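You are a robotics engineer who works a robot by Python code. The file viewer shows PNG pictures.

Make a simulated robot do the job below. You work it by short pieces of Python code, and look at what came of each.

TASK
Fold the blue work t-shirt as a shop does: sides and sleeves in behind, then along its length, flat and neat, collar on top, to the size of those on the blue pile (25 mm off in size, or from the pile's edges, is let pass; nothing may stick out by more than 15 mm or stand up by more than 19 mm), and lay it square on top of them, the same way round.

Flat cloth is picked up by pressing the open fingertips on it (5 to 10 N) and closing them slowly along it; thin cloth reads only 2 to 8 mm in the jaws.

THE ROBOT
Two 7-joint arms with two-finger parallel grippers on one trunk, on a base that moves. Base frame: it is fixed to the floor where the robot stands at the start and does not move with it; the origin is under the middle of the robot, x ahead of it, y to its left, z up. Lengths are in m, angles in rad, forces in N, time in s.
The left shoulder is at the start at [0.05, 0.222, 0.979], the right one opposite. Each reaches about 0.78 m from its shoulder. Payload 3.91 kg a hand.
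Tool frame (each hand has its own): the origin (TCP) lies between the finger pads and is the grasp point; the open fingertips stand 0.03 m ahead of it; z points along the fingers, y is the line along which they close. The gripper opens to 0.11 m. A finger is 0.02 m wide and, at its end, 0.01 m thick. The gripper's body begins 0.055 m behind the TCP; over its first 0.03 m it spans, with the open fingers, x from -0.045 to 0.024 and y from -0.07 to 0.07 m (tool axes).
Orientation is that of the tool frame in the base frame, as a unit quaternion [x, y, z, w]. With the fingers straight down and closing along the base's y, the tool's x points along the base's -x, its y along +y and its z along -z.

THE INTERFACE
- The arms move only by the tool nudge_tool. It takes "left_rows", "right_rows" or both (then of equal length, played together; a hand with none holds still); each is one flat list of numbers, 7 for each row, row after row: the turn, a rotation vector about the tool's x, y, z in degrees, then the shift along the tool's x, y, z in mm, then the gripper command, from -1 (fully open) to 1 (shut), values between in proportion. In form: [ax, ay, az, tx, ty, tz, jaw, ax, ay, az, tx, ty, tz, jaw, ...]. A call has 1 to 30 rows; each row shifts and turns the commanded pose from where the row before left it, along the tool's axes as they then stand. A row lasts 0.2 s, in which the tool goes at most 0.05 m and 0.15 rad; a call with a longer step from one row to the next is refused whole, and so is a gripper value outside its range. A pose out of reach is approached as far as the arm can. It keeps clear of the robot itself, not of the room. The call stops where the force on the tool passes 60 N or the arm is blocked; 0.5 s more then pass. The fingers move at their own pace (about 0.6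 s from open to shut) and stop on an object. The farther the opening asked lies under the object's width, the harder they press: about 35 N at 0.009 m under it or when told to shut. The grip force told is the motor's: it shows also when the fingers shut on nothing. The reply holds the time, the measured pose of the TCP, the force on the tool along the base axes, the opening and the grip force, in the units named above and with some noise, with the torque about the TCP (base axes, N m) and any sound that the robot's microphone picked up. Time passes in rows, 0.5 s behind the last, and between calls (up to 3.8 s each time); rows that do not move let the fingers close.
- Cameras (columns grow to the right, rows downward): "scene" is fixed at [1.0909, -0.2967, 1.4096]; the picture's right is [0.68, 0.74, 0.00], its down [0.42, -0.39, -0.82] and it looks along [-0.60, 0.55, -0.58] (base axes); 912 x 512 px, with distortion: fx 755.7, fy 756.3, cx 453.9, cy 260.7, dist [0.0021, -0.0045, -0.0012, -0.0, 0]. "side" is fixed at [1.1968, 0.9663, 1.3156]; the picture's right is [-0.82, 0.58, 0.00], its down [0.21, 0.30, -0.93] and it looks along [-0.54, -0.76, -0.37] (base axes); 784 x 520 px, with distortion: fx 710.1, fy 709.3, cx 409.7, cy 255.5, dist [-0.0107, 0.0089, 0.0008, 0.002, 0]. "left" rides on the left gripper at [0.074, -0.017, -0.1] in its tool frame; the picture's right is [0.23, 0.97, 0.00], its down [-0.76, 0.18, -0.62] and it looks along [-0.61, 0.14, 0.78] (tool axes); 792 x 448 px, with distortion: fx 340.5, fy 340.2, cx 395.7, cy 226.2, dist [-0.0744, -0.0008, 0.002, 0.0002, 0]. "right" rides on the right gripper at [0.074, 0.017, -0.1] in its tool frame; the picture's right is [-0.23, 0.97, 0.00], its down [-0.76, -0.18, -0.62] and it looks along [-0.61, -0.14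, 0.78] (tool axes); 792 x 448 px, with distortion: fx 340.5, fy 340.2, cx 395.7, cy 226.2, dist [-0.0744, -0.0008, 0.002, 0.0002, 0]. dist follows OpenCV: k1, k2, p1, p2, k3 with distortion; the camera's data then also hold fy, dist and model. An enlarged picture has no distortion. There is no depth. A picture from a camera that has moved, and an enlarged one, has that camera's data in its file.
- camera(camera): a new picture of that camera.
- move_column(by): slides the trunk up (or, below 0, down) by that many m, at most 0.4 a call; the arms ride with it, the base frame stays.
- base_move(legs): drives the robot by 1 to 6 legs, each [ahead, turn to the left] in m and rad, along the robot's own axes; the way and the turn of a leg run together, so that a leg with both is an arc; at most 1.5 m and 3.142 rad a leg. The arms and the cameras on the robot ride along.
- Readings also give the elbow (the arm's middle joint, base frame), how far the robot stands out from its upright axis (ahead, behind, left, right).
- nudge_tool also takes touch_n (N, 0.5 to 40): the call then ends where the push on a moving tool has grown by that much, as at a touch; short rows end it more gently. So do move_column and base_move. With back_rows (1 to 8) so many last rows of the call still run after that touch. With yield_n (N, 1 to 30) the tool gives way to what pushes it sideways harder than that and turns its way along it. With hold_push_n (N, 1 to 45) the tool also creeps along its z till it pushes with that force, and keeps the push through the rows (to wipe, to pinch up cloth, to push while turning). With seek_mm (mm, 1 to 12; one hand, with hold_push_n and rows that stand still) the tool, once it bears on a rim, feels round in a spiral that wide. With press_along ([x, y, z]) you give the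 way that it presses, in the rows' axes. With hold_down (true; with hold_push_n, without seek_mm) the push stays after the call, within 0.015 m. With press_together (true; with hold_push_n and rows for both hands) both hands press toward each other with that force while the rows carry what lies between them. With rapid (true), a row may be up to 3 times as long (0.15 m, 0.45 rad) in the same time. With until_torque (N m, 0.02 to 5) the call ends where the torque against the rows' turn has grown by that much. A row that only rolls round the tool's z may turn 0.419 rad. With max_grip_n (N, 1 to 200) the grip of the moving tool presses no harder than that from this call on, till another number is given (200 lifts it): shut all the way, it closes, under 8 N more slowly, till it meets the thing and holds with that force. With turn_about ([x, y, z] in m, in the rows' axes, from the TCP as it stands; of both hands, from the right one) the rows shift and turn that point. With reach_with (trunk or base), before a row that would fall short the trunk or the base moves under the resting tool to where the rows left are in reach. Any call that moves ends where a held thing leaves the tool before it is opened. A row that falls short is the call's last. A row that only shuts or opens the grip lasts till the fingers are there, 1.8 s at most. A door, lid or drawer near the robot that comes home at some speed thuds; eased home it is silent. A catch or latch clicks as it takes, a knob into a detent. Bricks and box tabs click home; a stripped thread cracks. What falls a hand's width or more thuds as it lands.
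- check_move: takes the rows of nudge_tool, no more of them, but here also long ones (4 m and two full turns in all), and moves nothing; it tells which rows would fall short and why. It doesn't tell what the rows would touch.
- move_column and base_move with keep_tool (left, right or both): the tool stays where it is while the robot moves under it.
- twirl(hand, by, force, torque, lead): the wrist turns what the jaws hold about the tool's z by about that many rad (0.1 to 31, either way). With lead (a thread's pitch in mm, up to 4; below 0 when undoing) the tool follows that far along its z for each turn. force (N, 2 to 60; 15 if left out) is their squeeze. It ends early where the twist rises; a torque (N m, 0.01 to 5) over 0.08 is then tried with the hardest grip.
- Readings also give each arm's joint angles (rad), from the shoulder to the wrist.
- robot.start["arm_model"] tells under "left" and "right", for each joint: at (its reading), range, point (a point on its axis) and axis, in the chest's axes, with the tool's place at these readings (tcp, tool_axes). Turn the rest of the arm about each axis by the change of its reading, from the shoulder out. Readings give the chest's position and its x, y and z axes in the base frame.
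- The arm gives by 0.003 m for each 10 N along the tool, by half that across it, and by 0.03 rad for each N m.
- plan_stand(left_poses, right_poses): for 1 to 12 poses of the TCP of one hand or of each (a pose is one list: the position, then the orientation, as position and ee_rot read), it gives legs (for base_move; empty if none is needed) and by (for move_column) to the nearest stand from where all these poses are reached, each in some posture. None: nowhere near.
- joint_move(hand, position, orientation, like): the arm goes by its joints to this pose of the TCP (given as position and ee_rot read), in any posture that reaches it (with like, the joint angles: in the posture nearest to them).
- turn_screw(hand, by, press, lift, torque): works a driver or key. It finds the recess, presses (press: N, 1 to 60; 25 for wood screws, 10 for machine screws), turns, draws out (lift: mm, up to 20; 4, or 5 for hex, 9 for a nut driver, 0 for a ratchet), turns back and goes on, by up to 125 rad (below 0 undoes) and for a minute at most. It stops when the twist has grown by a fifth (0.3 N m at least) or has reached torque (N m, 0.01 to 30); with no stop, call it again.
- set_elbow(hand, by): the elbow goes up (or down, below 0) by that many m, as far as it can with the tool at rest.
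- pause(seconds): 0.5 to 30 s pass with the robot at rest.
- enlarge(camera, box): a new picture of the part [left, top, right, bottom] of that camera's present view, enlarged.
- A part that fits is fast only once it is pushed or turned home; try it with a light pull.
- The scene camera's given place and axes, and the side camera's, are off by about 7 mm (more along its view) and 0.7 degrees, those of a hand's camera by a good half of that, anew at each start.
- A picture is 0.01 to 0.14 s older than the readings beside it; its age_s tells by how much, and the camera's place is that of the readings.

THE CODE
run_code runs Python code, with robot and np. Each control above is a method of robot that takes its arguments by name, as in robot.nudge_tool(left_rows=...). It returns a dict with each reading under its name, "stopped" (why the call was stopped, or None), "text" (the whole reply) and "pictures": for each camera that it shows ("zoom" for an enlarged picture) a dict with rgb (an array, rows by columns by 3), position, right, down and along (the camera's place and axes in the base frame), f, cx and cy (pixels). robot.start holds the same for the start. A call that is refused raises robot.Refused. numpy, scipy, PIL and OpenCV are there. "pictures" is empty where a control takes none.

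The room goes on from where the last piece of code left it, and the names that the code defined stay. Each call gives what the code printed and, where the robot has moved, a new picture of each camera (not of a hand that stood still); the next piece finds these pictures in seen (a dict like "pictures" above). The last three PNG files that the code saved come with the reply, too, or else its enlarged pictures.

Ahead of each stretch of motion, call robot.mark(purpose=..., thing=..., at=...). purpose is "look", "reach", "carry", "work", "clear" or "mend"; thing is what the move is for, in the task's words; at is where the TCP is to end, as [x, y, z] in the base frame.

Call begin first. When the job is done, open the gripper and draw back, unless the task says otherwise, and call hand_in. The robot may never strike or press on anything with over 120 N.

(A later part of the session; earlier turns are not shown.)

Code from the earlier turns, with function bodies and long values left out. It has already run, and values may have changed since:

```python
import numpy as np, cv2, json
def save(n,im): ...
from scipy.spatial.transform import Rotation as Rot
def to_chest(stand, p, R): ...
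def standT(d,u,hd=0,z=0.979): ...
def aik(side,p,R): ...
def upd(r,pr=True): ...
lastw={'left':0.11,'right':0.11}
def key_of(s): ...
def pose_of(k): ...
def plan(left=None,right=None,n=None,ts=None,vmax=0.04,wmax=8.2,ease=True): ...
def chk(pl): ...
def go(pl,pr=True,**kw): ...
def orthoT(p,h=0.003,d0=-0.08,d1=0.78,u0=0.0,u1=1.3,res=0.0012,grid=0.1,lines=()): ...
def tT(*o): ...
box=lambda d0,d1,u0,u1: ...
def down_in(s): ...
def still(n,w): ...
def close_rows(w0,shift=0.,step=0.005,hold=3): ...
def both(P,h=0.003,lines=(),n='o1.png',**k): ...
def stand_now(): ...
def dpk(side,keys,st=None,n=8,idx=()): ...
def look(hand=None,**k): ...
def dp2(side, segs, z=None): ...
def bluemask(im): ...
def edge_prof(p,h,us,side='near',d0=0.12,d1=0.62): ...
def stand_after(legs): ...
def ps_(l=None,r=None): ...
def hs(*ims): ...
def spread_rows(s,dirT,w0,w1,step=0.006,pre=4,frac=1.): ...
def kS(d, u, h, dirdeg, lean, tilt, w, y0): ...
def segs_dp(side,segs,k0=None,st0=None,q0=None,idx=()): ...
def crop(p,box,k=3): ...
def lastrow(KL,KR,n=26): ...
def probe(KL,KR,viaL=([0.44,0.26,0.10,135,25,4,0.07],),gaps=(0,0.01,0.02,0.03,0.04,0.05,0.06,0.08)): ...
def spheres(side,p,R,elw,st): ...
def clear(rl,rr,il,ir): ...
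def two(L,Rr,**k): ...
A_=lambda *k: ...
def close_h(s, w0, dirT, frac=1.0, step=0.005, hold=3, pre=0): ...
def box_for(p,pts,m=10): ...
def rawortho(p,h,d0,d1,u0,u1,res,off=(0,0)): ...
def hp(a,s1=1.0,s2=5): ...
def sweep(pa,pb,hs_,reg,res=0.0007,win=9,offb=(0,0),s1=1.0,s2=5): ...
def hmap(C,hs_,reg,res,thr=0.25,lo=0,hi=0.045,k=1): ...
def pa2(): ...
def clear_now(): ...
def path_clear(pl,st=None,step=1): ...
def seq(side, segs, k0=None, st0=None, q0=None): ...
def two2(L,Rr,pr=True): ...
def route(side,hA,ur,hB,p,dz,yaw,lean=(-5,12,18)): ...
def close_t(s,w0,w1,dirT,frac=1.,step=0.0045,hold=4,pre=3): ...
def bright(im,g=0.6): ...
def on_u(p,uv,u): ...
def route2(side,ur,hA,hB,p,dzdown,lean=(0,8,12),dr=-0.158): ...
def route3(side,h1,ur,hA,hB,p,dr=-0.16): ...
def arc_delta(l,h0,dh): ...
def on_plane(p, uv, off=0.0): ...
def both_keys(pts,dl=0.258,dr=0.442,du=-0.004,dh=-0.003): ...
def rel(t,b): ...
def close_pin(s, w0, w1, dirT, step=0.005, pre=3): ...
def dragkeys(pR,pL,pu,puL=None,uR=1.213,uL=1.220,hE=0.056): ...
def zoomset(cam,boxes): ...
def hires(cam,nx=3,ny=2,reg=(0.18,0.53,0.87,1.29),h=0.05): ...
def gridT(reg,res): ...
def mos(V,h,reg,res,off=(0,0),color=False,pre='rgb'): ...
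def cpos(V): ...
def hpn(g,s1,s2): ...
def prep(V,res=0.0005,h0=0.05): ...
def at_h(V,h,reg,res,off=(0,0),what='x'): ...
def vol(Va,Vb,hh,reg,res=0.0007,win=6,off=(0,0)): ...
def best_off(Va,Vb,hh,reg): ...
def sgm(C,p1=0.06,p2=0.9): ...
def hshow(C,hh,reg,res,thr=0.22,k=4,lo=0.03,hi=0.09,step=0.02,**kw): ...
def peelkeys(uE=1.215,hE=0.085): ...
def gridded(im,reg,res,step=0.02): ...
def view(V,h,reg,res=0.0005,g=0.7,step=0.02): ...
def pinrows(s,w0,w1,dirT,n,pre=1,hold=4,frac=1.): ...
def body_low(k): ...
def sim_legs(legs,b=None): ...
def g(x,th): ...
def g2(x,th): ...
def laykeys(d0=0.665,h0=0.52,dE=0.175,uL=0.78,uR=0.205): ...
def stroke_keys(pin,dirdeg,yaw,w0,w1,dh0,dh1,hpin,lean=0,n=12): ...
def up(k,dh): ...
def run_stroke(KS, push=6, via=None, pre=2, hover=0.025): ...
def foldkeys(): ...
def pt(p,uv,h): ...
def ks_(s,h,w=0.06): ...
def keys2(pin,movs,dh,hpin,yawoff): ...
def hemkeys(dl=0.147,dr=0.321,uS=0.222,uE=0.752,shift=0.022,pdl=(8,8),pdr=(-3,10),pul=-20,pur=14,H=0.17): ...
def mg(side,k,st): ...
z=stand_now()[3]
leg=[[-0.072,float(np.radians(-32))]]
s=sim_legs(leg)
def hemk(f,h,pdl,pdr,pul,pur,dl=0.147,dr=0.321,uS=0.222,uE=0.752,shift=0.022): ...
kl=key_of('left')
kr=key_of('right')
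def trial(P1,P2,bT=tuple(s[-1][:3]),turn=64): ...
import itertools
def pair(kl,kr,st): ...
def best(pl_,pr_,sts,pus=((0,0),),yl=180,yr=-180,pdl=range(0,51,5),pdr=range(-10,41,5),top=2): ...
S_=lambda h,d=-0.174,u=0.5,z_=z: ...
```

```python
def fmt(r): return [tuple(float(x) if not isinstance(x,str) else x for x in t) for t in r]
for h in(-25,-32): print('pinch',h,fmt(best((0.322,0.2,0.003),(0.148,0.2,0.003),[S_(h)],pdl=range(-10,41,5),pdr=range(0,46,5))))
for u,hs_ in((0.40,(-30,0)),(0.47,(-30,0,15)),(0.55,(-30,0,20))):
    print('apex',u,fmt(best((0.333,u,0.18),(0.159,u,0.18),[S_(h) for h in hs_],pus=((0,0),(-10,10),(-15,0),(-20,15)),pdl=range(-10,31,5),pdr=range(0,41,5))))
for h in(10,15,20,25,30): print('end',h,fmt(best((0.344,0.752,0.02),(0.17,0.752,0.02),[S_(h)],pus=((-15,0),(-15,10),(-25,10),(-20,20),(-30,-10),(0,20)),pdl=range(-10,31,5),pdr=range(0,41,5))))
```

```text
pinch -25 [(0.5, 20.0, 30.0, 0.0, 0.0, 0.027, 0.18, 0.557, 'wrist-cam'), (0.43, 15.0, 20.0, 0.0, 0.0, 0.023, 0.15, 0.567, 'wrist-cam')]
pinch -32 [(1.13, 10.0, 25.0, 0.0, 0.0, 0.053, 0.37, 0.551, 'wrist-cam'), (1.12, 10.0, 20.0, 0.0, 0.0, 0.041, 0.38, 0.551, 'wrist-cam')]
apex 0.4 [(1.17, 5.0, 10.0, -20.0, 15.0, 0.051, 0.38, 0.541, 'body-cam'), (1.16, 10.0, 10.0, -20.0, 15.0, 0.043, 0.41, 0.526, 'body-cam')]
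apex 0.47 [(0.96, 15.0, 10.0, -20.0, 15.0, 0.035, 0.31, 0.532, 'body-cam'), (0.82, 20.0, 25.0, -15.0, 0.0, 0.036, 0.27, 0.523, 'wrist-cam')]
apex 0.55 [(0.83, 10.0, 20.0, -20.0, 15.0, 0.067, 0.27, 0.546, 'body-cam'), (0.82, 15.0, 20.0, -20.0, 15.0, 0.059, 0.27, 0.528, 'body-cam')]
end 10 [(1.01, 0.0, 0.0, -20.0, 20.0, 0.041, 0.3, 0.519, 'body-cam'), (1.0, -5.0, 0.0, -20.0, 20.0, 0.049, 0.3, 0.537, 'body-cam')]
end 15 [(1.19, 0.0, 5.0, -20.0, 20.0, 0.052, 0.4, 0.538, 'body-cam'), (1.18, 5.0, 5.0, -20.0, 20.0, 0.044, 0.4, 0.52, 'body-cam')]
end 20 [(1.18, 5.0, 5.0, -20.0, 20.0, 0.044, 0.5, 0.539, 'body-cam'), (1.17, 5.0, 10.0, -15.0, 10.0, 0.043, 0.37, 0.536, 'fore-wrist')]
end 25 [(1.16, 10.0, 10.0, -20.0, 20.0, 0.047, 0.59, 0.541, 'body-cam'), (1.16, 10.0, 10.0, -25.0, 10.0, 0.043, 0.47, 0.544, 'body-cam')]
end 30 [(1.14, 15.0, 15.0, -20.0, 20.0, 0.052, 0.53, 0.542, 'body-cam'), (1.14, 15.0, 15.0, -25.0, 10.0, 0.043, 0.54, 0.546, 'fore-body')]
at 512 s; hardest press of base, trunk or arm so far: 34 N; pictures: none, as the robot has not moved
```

```python
def hemk(f,h,pdl,pdr,pul,pur,dl=0.322,dr=0.148,uS=0.222,uE=0.752,shift=0.022):
    u=uS+(uE-uS)*f;return [dl+shift*f,u,h,180,pdl,pul,0],[dr+shift*f,u,h,-180,pdr,pur,0]
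bT=tuple(s[-1][:3])
def trial(P1,P2,turn=62):
    K1=[hemk(*p) for p in P1];K2=[hemk(*p) for p in P2]
    L=[('arm',[up(list(kl),0.04),[0.33,0.68,0.09,215,8,4,0]]),('goto',bT),('arm',[up(K1[0][0],0.05),K1[0][0]])]+[('arm',[k[0]]) for k in K1[1:]]+[('keep',(0,turn/2)),('keep',(0,turn/2))]+[('arm',[k[0]]) for k in K2]
    R_=[('arm',[up(list(kr),0.03),[0.26,0.20,0.06,-140,5,0,0]]),('keep',(-0.072,-32)),('arm',[up(K1[0][1],0.05),K1[0][1]])]+[('arm',[k[1]]) for k in K1[1:]]+[('keep',(0,turn/2)),('keep',(0,turn/2))]+[('arm',[k[1]]) for k in K2]
    return two2(L,R_)
for f,ap,turn in [(0.45,(20,20,-20,12),62),(0.5,(22,24,-15,8),62),(0.5,(22,24,-15,8),52),(0.42,(25,28,-12,8),58)]:
    print(f,ap,turn)
    a,b=trial([(0,0.003,10,22,0,0),(0.16,0.125,14,22,-8,4),(f,0.18,*ap)],[(0.82,0.11,18,20,-24,0),(1,0.02,15,18,-28,-5)],turn)
```

```text
0.45 (20, 20, -20, 12) 62
   L fail none 0.565 seg 6
   R 0.06 [0.32 0.37j4] [0.51 0.42j6] [0.32 0.40j4] [0.35 0.51j4] [0.41 0.42j2] [0.32 0.39j4] [0.24 0.06j4] [0.37 0.29j6] [0.46 0.35j2]
0.5 (22, 24, -15, 8) 62
   L fail none 0.557 seg 6
   R 0.1 [0.32 0.37j4] [0.51 0.42j6] [0.32 0.40j4] [0.35 0.51j4] [0.41 0.37j2] [0.33 0.43j4] [0.25 0.10j4] [0.37 0.29j6] [0.46 0.35j2]
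0.5 (22, 24, -15, 8) 52
   L 0.25 [0.38 0.51j6] [0.38 0.51j6] [0.53 0.46j2] [0.46 0.54j6] [0.35 0.50j1] [0.44 0.71j6] [0.53 0.25j2] [0.49 0.73j2] [0.51 0.86j6]
   R 0.15 [0.32 0.37j4] [0.51 0.42j6] [0.32 0.40j4] [0.35 0.51j4] [0.41 0.37j2] [0.34 0.47j6] [0.27 0.20j4] [0.40 0.23j6] [0.49 0.15j2]
   clr 0.331body-cam 0.102body-cam 0.046wrist-cam 0.043wrist-cam 0.043wrist-cam 0.043wrist-cam 0.043wrist-cam 0.05body-cam 0.035fore-wrist
0.42 (25, 28, -12, 8) 58
   L fail none 0.554 seg 6
   R 0.02 [0.32 0.37j4] [0.51 0.42j6] [0.32 0.40j4] [0.35 0.51j4] [0.38 0.48j2] [0.30 0.31j4] [0.23 0.02j4] [0.38 0.21j6] [0.47 0.27j2]
at 512 s; hardest press of base, trunk or arm so far: 34 N; pictures: none, as the robot has not moved
```

```python
kl=key_of('left');kr=key_of('right')
pl=plan(left=[up(list(kl),0.035),[0.33,0.68,0.09,215,8,4,0.06]],right=[up(list(kr),0.03),[0.26,0.20,0.06,-140,5,0,0.05]],ts=[0,0.3,1])
print(chk(pl),path_clear(pl)[-1])
robot.mark(purpose='reach',thing='hem of the blue t-shirt',at=[float(x) for x in pose_of([0.322,0.2,0.05,180,10,0,0])[0]])
r=go(pl,pr=False)
r=robot.base_move(legs=leg,keep_tool='right');upd(r)
print(key_of('left').round(3),key_of('right').round(3))
P=look(['left','right'])
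reg=(0.02,0.44,0.10,0.90)
ims=[bright(orthoT(P[c],0.004,*reg,res=0.0008,grid=0.05),0.8) for c in ['scene','side']]
save('a.png',np.vstack(ims))
z1=robot.enlarge(camera='scene',box=[585,215,870,410])['pictures']['zoom'];save('c.png',bright(z1['rgb'],0.8))
z2=robot.enlarge(camera='side',box=[272,352,651,520])['pictures']['zoom'];save('b.png',bright(z2['rgb'],0.8))
```

```text
check 13 every row is in reach
every row is in reach (0.331, 'body-cam')
t 519.9 stopped None base [ -0.177   0.5   -31.782] chest z 0.9875
  left tip [0.3018 0.4381 0.0873] w 0.0595 g 0.0 F [-0.1, 1.5, 1.0] q [1.998, 0.799, -1.709, 1.864, -1.395, 1.646, 1.658]
  right tip [0.2602 0.1994 0.0562] w 0.0505 g 0.0 F [-2.4, 0.7, -0.4] q [1.684, 0.208, -1.443, 1.199, -1.566, 1.672, -0.258]
[  0.302   0.438   0.087 183.391   8.884  -0.348   0.06 ] [   0.26     0.199    0.056 -139.846    5.219   -0.291    0.05 ]
at 520 s; hardest press of base, trunk or arm so far: 34 N; pictures: scene, right, left, side, a.png, c.png, b.png
```

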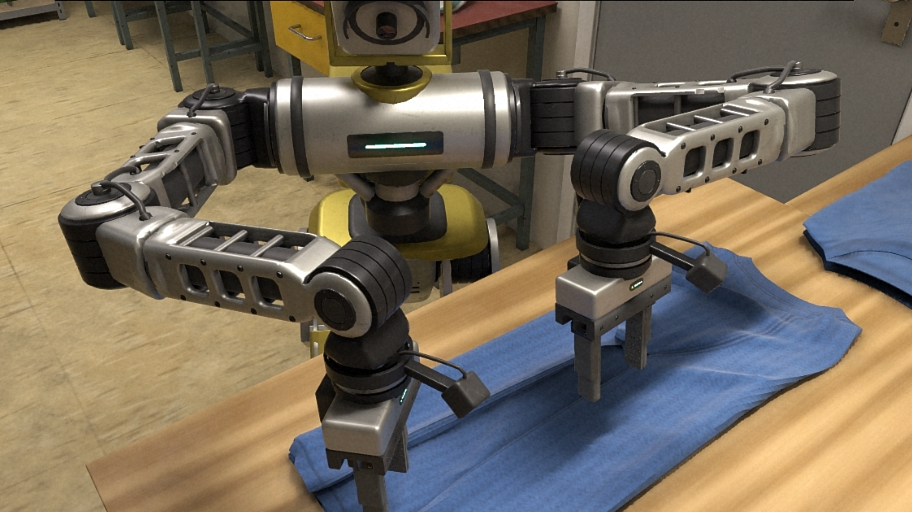

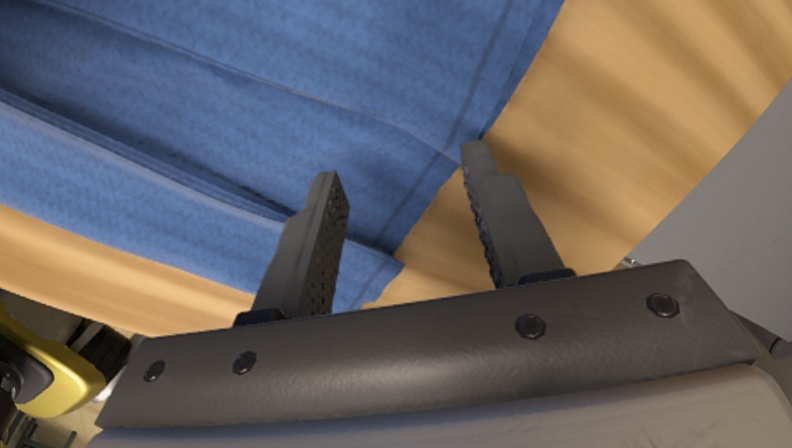

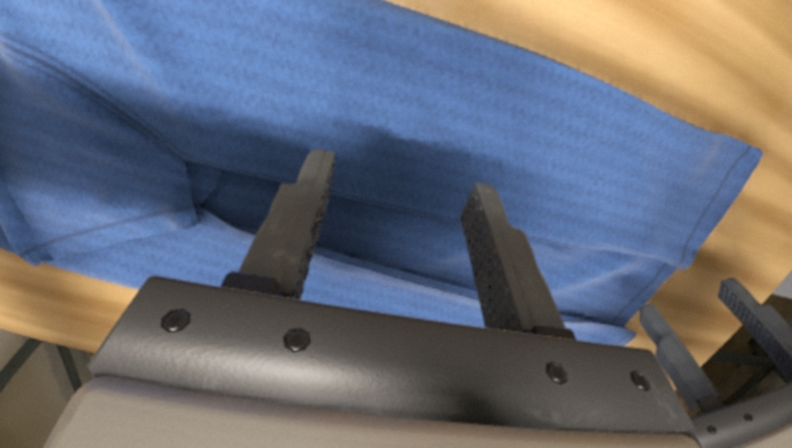

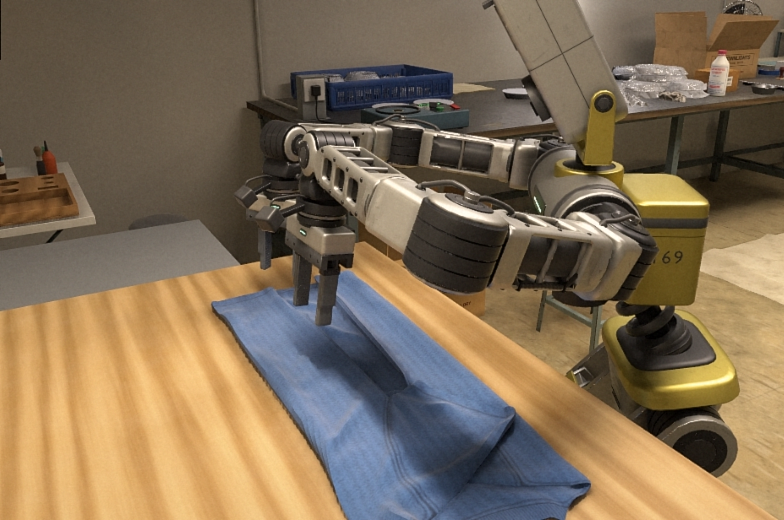

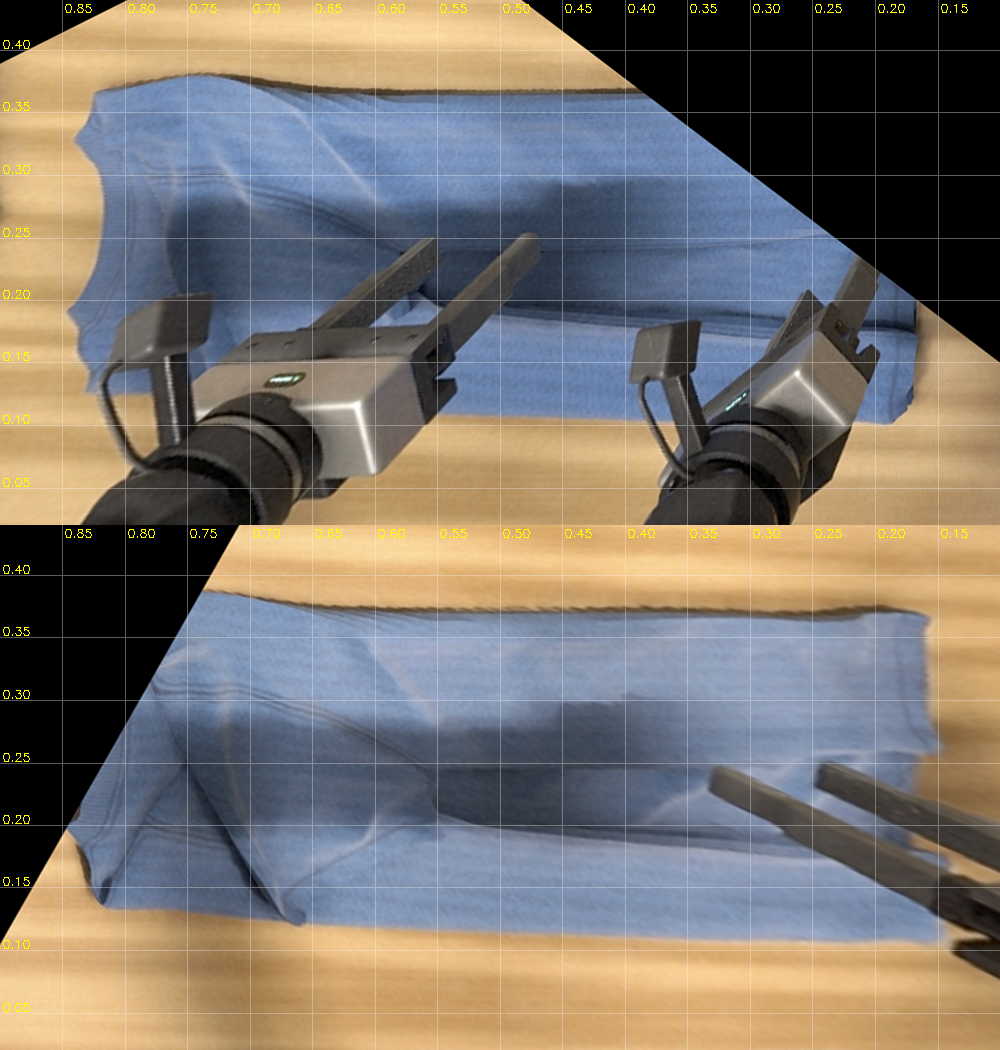

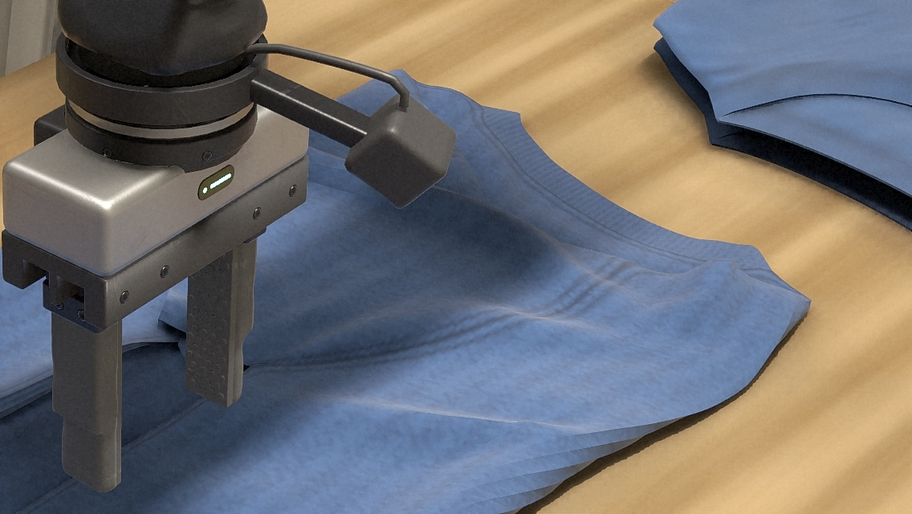

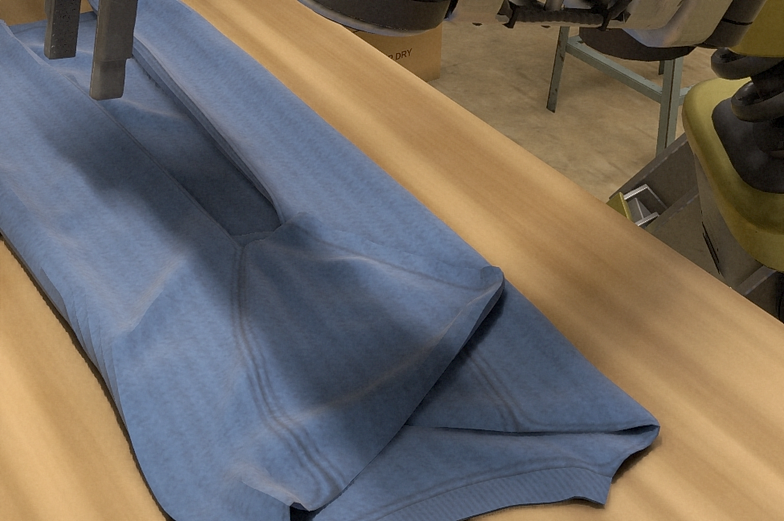

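```python
reg=(0.08,0.40,0.12,0.32)
save('a.png',hs(*[gridded(bright(orthoT(P[c],0.004,*reg,res=0.0005,grid=0),0.8),reg,0.0005,0.02) for c in ['right','left','scene']]))
```

```text
at 520 s; hardest press of base, trunk or arm so far: 34 N; pictures: a.png
```

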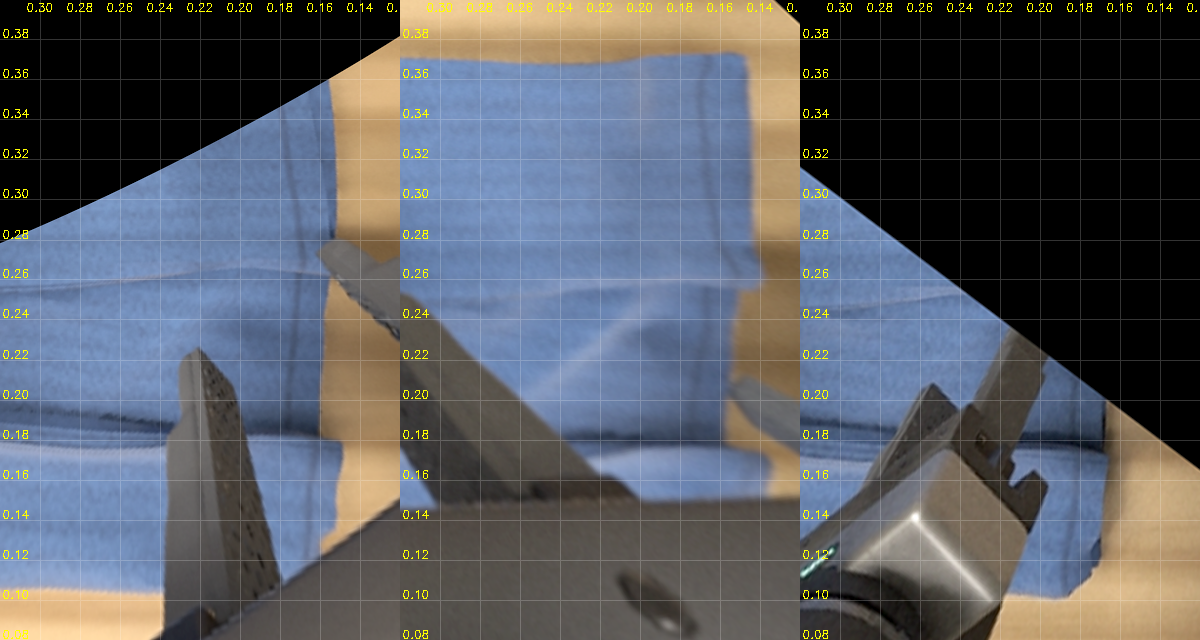

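```python
KL=[0.322,0.1935,0.0055,180,10,0,0.046];KR=[0.150,0.1985,0.0075,-180,22,0,0.046]
pl=plan(left=[[0.325,0.30,0.075,180,10,0,0.05],up(KL,0.03),KL],right=[[0.185,0.2,0.06,-170,18,0,0.048],up(KR,0.03),KR],ts=[0,0.38,0.76,1],vmax=0.035)
print(chk(pl),path_clear(pl))
robot.mark(purpose='reach',thing='hem corners of the blue t-shirt',at=[float(x) for x in pose_of(KL)[0]])
o=path_clear(pl);assert o[-1][0]>0.02
r=go(pl);print(clear_now())
P=look(['left','right'])
z2=robot.enlarge(camera='side',box=[190,235,400,340])['pictures']['zoom'];save('b.png',bright(z2['rgb'],0.8))
```

```text
check 14 every row is in reach
every row is in reach ('margins', 0.32, 0.43, 'D', np.float64(0.561), np.float64(0.49), [0.086, 0.07, 0.055, 0.045, 0.041, 0.04, 0.044, 0.042, 0.042, 0.042, 0.042, 0.042, 0.042, 0.043], (0.04, 'body-cam'))
t 523.2 stopped None base [ -0.177   0.5   -31.782] chest z 0.9876
  left tip [0.3217 0.193  0.0065] w 0.0465 g 0.3 F [-0.2, 0.9, 2.1] q [1.716, -0.084, -1.752, 0.754, -1.504, 1.511, 1.382]
  right tip [0.1499 0.1984 0.0086] w 0.0446 g 0.7 F [-0.8, 0.6, 2.2] q [1.518, 0.724, -1.421, 2.084, -1.829, 1.421, 0.81]
[(0.042, 'wrist-cam'), (0.047, 'flange-cam'), (0.055, 'fore-cam'), (0.066, 'body-cam'), (0.105, 'wrist-flange')]
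at 523 s; hardest press of base, trunk or arm so far: 34 N; pictures: scene, right, left, side, b.png
```

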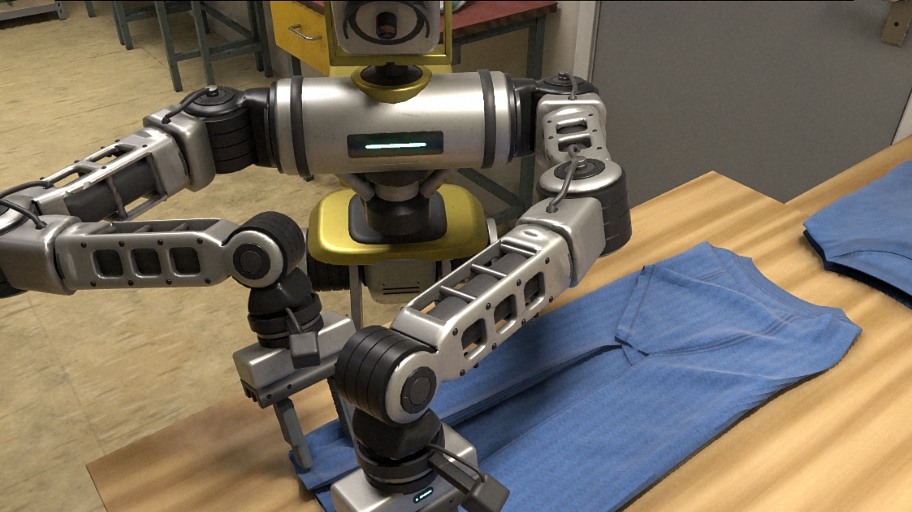

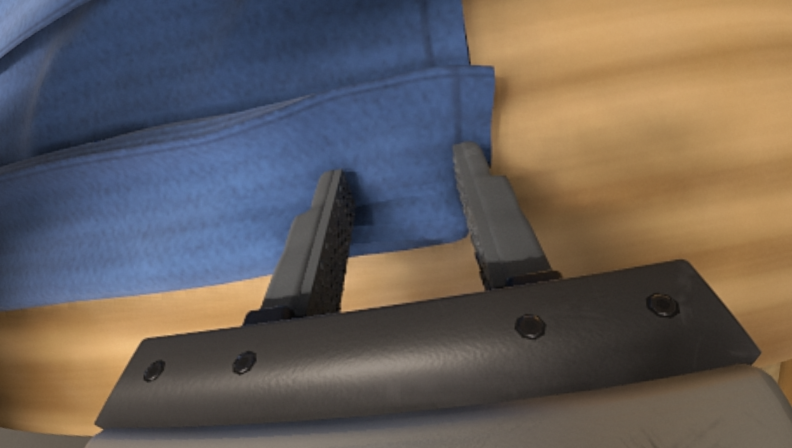

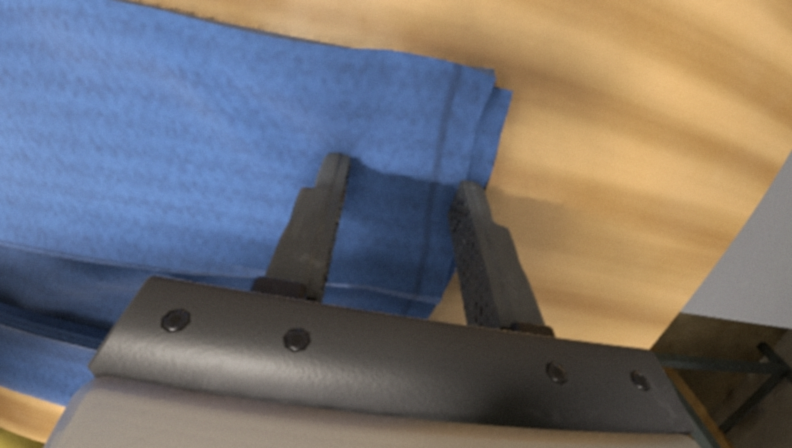

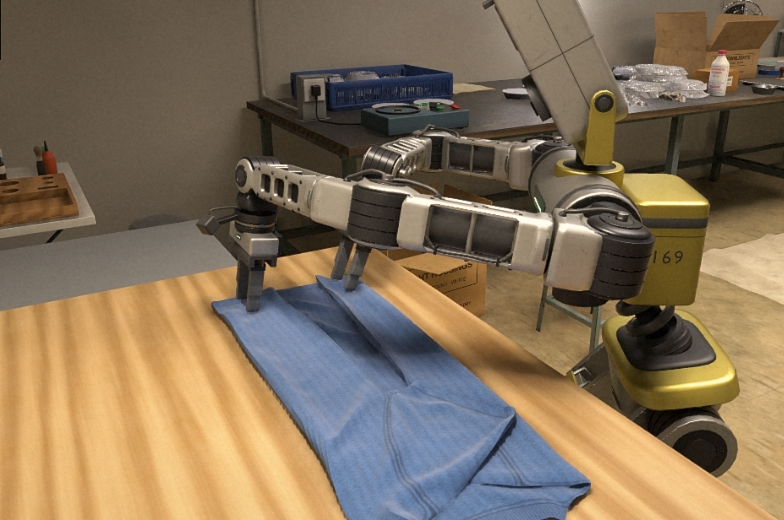

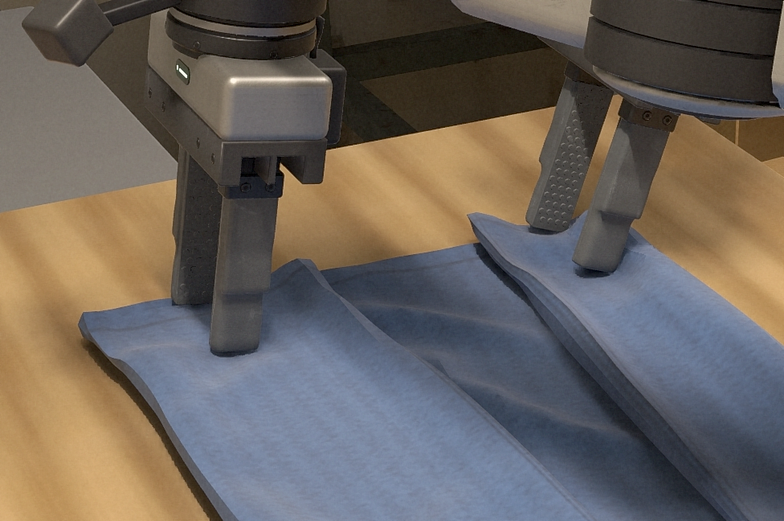

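```python
robot.mark(purpose='work',thing='pinch the hem corners of the blue t-shirt',at=[float(x) for x in pose_of([0.322,0.212,0.004,180,10,0,0])[0]])
r=robot.nudge_tool(left_rows=pinrows('left',0.046,0.008,(0,1),9,pre=2,hold=4),right_rows=pinrows('right',0.046,0.008,(0,1),9,pre=2,hold=4),hold_push_n=6,press_along=pa2())
lastw['left']=0;lastw['right']=0;upd(r)
P=look(['left','right'])
z2=robot.enlarge(camera='side',box=[190,235,400,340])['pictures']['zoom'];save('b.png',bright(z2['rgb'],0.8))
```

```text
t 531.2 stopped None base [ -0.177   0.5   -31.782] chest z 0.9876
  left tip [0.321  0.2114 0.0051] w 0.0031 g 21.4 F [0.1, -0.6, 6.3] q [1.726, 0.01, -1.752, 0.909, -1.506, 1.501, 1.442]
  right tip [0.1504 0.2165 0.0074] w 0.0087 g 5.2 F [-2.5, -2.6, 5.9] q [1.52, 0.672, -1.426, 2.096, -1.843, 1.443, 0.873]
at 531 s; hardest press of base, trunk or arm so far: 34 N; pictures: scene, right, left, side, b.png
```

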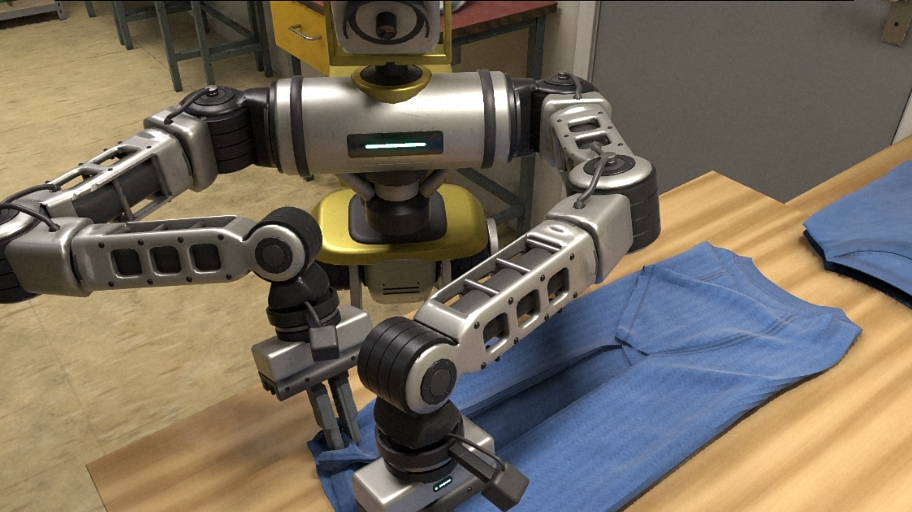

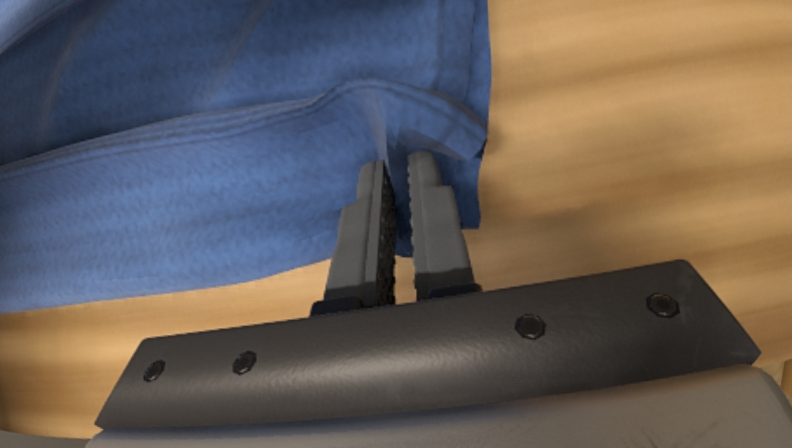

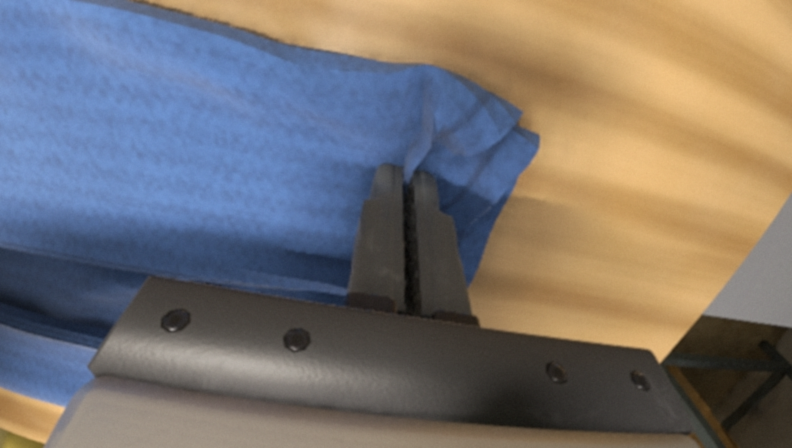

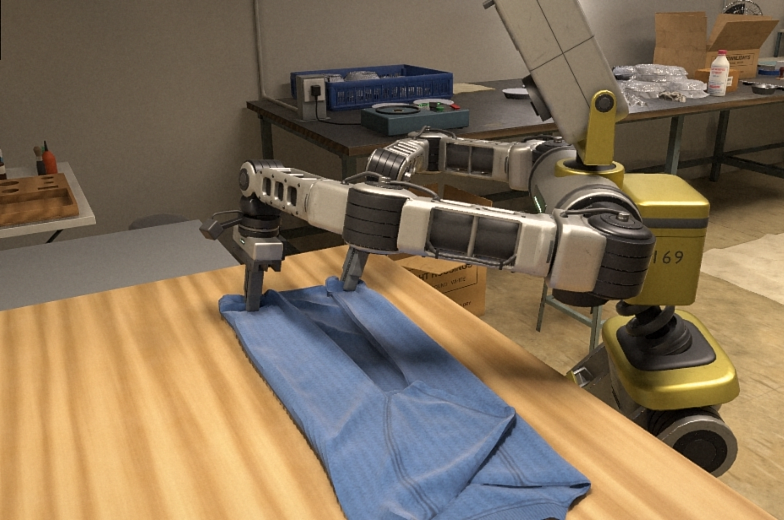

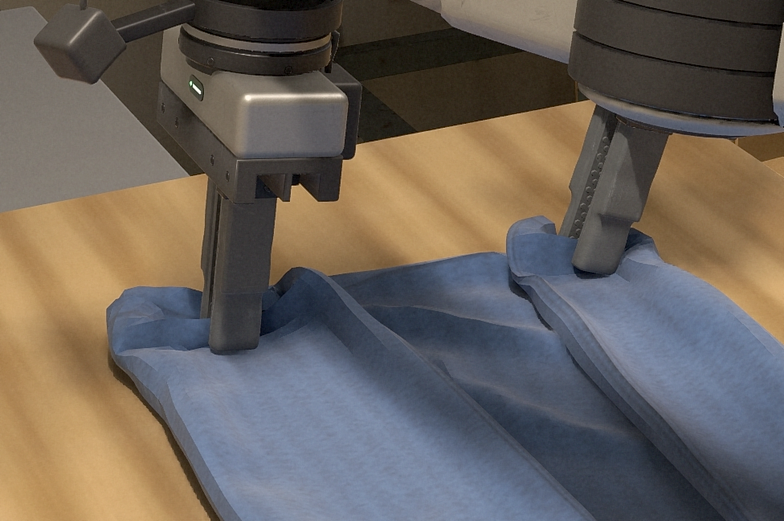

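```python
r=robot.nudge_tool(left_rows=still(2,0),right_rows=still(2,0));upd(r);print(r['text'][:900])
P=look(['left','right'])
z3=robot.enlarge(camera='right',box=[300,50,520,250])['pictures']['zoom'];z4=robot.enlarge(camera='left',box=[330,40,560,260])['pictures']['zoom']
save('b.png',hs(bright(z3['rgb'],0.7),bright(z4['rgb'],0.7)))
```

```text
t 531.7 stopped None base [ -0.177   0.5   -31.782] chest z 0.9876
  left tip [0.321  0.2114 0.0051] w 0.0031 g 21.4 F [0.1, -0.6, 6.2] q [1.726, 0.01, -1.752, 0.909, -1.506, 1.501, 1.442]
  right tip [0.1504 0.2165 0.0074] w 0.0087 g 5.5 F [-2.5, -2.5, 6.0] q [1.52, 0.672, -1.426, 2.096, -1.843, 1.443, 0.873]
time_s: 531.7
left_position: [0.7991, -0.0515, 0.8357]
left_ee_rot: [0.995, -0.048, 0.085, 0.006]
left_contact_force: [0.1, -0.6, 6.2]
left_mean force: [0.07, -0.57, 6.25]
left_moment: [-0.05, 0.27, 0.01]
left_gripper_width: 0.0031
left_grasp_force: 21.4
left_joint angles: [1.726, 0.01, -1.752, 0.909, -1.506, 1.501, 1.442]
left_elbow: [0.736, 0.239, 1.03]
right_position: [0.6236, -0.0296, 0.8362]
right_ee_rot: [0.98, -0.048, 0.191, 0.011]
right_contact_force: [-2.5, -2.5, 6.0]
right_mean force: [-2.54, -2.52, 5.91]
right_moment: [-0.17, -0.4, 0.05]
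right_gripper_width: 0.0087
right_grasp_force: 5.5
right_joint angles: [1.52, 0.672, -1.426, 2.096, -1.843, 1.443, 0.873]
right_elbow: [0.335, -0.207, 0.978]
left joints allow a turn about the tool's z of: [4.363, -1.571]
right joints allow a turn about the tool's z of: [2.443, -3.84]
trunk travel left (down, up): [-0.23, 0.253]
robot x, y, he
at 532 s; hardest press of base, trunk or arm so far: 34 N; pictures: scene, side, b.png
```

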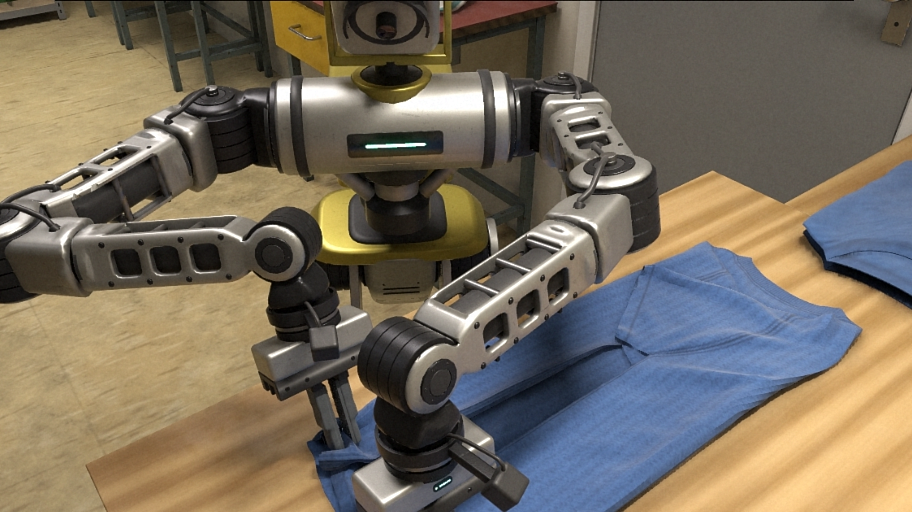

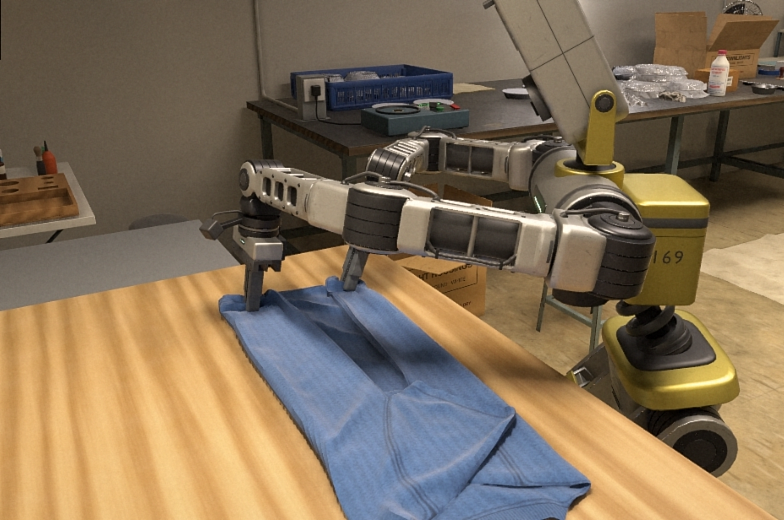

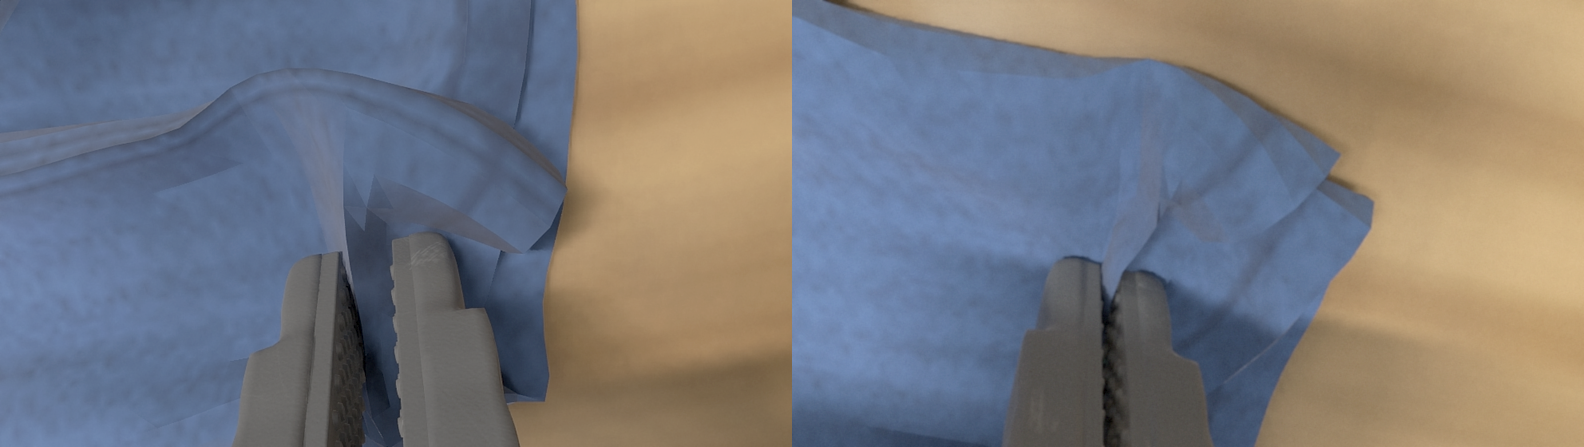

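```python
kl=key_of('left');kr=key_of('right')
L1=[0.322,kl[1]+0.012,0.038,180,11,-2,0];R1=[0.150,kr[1]+0.012,0.040,-180,22,1,0]
pl=plan(left=[L1],right=[R1],n=5)
for s_ in pl['rows']: pl['rows'][s_][:,6]=1
robot.mark(purpose='work',thing='fold the hem half of the blue t-shirt over',at=[float(x) for x in pose_of([0.342,0.744,0.02,180,15,-28,0])[0]])
r=go(pl)
P=look(['left','right'])
z2=robot.enlarge(camera='side',box=[190,225,400,340])['pictures']['zoom'];save('b.png',bright(z2['rgb'],0.8))
z1=robot.enlarge(camera='scene',box=[250,370,450,510])['pictures']['zoom'];save('c.png',bright(z1['rgb'],0.7))
```

```text
t 533.1 stopped None base [ -0.177   0.5   -31.782] chest z 0.9875
  left tip [0.3227 0.2244 0.0358] w 0.0031 g 21.8 F [0.6, -0.4, -1.2] q [1.791, 0.091, -1.731, 1.037, -1.504, 1.515, 1.491]
  right tip [0.1502 0.2295 0.0379] w 0.0056 g 32.5 F [-0.8, -0.3, -0.4] q [1.573, 0.639, -1.374, 2.089, -1.759, 1.492, 0.89]
at 533 s; hardest press of base, trunk or arm so far: 34 N; pictures: scene, right, left, side, b.png, c.png
```

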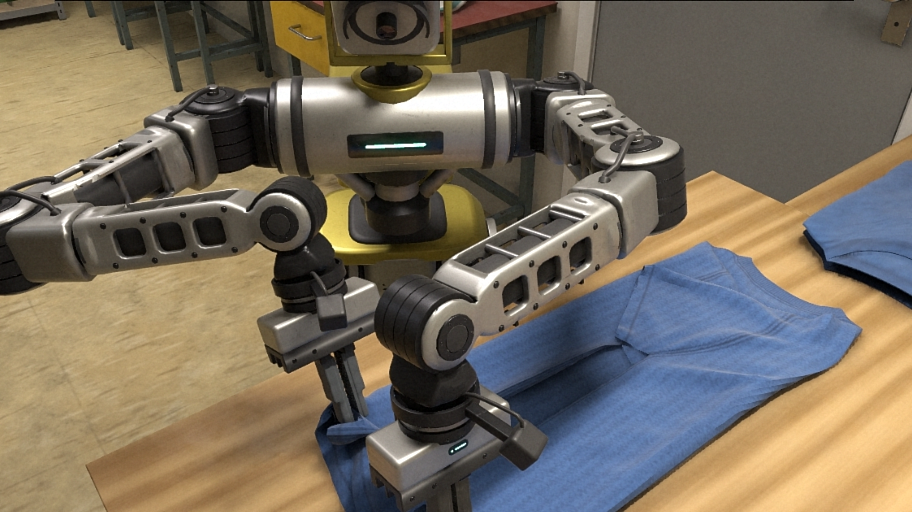

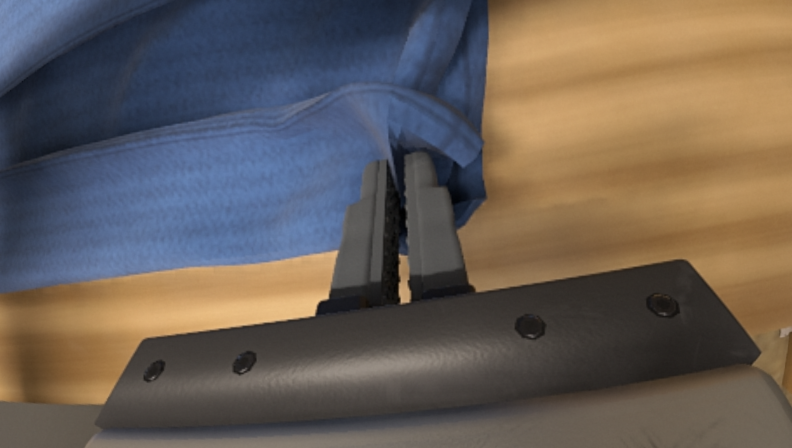

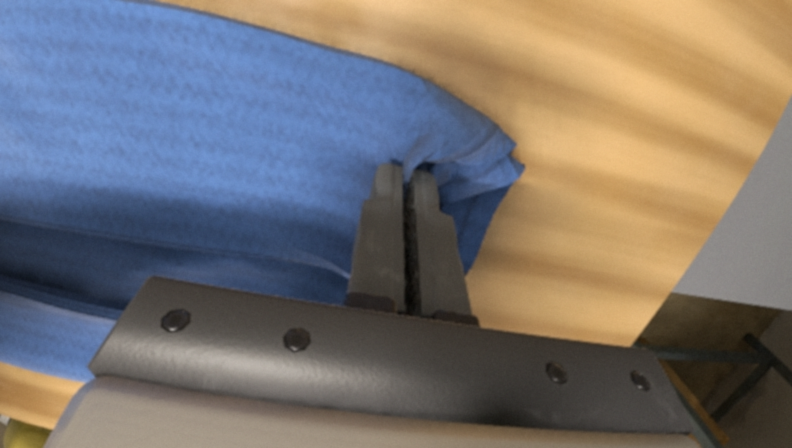

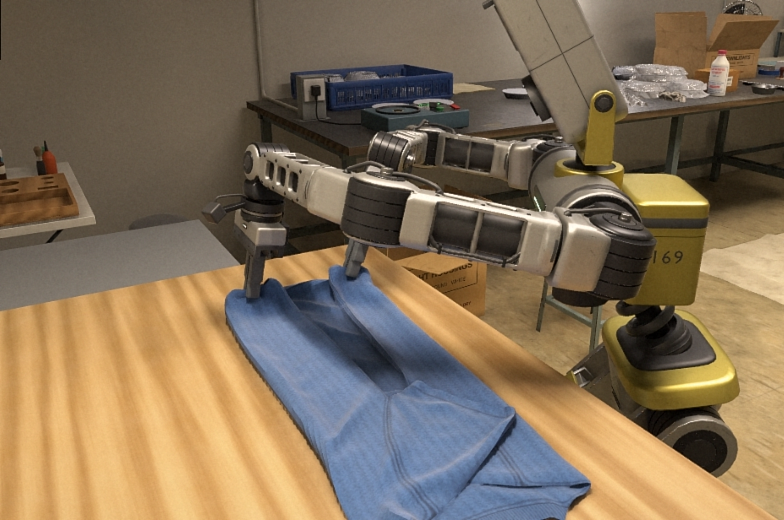

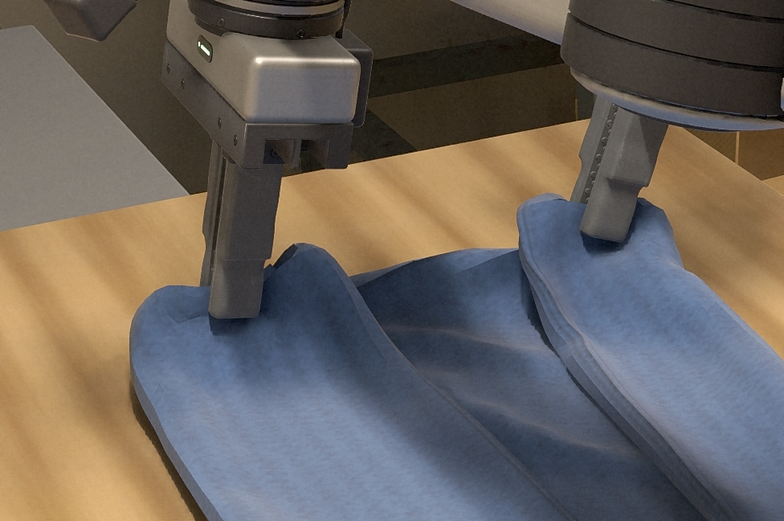

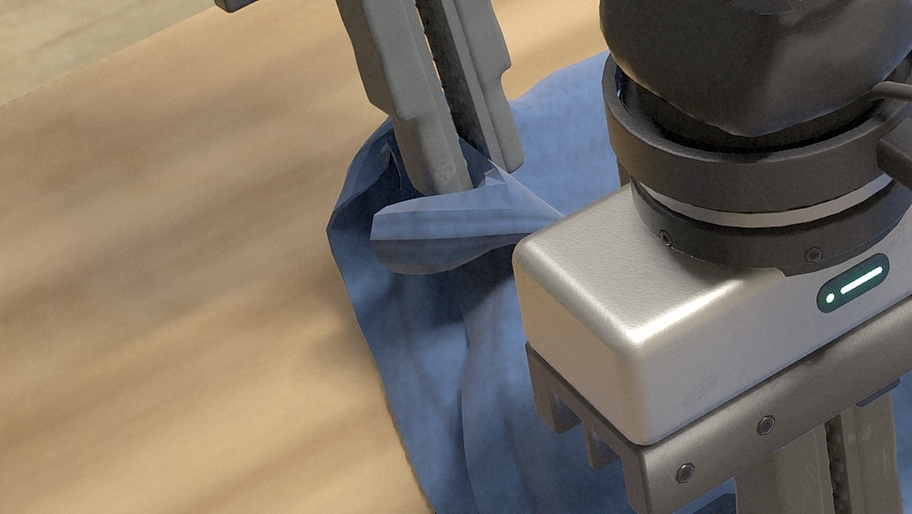

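```python
L1=[0.323,0.248,0.08,180,12,-4,0];R1=[0.151,0.253,0.082,-180,22,2,0]
pl=plan(left=[L1],right=[R1],n=5)
for s_ in pl['rows']: pl['rows'][s_][:,6]=1
r=go(pl)
P=look(['left','right'])
z2=robot.enlarge(camera='side',box=[190,215,420,360])['pictures']['zoom'];save('b.png',bright(z2['rgb'],0.8))
z1=robot.enlarge(camera='scene',box=[250,330,520,510])['pictures']['zoom'];save('c.png',bright(z1['rgb'],0.7))
```

```text
t 534.7 stopped None base [ -0.177   0.5   -31.782] chest z 0.9875
  left tip [0.3231 0.2478 0.0799] w 0.0031 g 21.8 F [-0.1, 2.2, 0.8] q [1.871, 0.199, -1.689, 1.173, -1.478, 1.553, 1.515]
  right tip [0.1502 0.2524 0.0817] w 0.0056 g 33.0 F [0.2, -0.7, -0.3] q [1.651, 0.572, -1.302, 2.056, -1.648, 1.557, 0.927]
at 535 s; hardest press of base, trunk or arm so far: 34 N; pictures: scene, right, left, side, b.png, c.png
```

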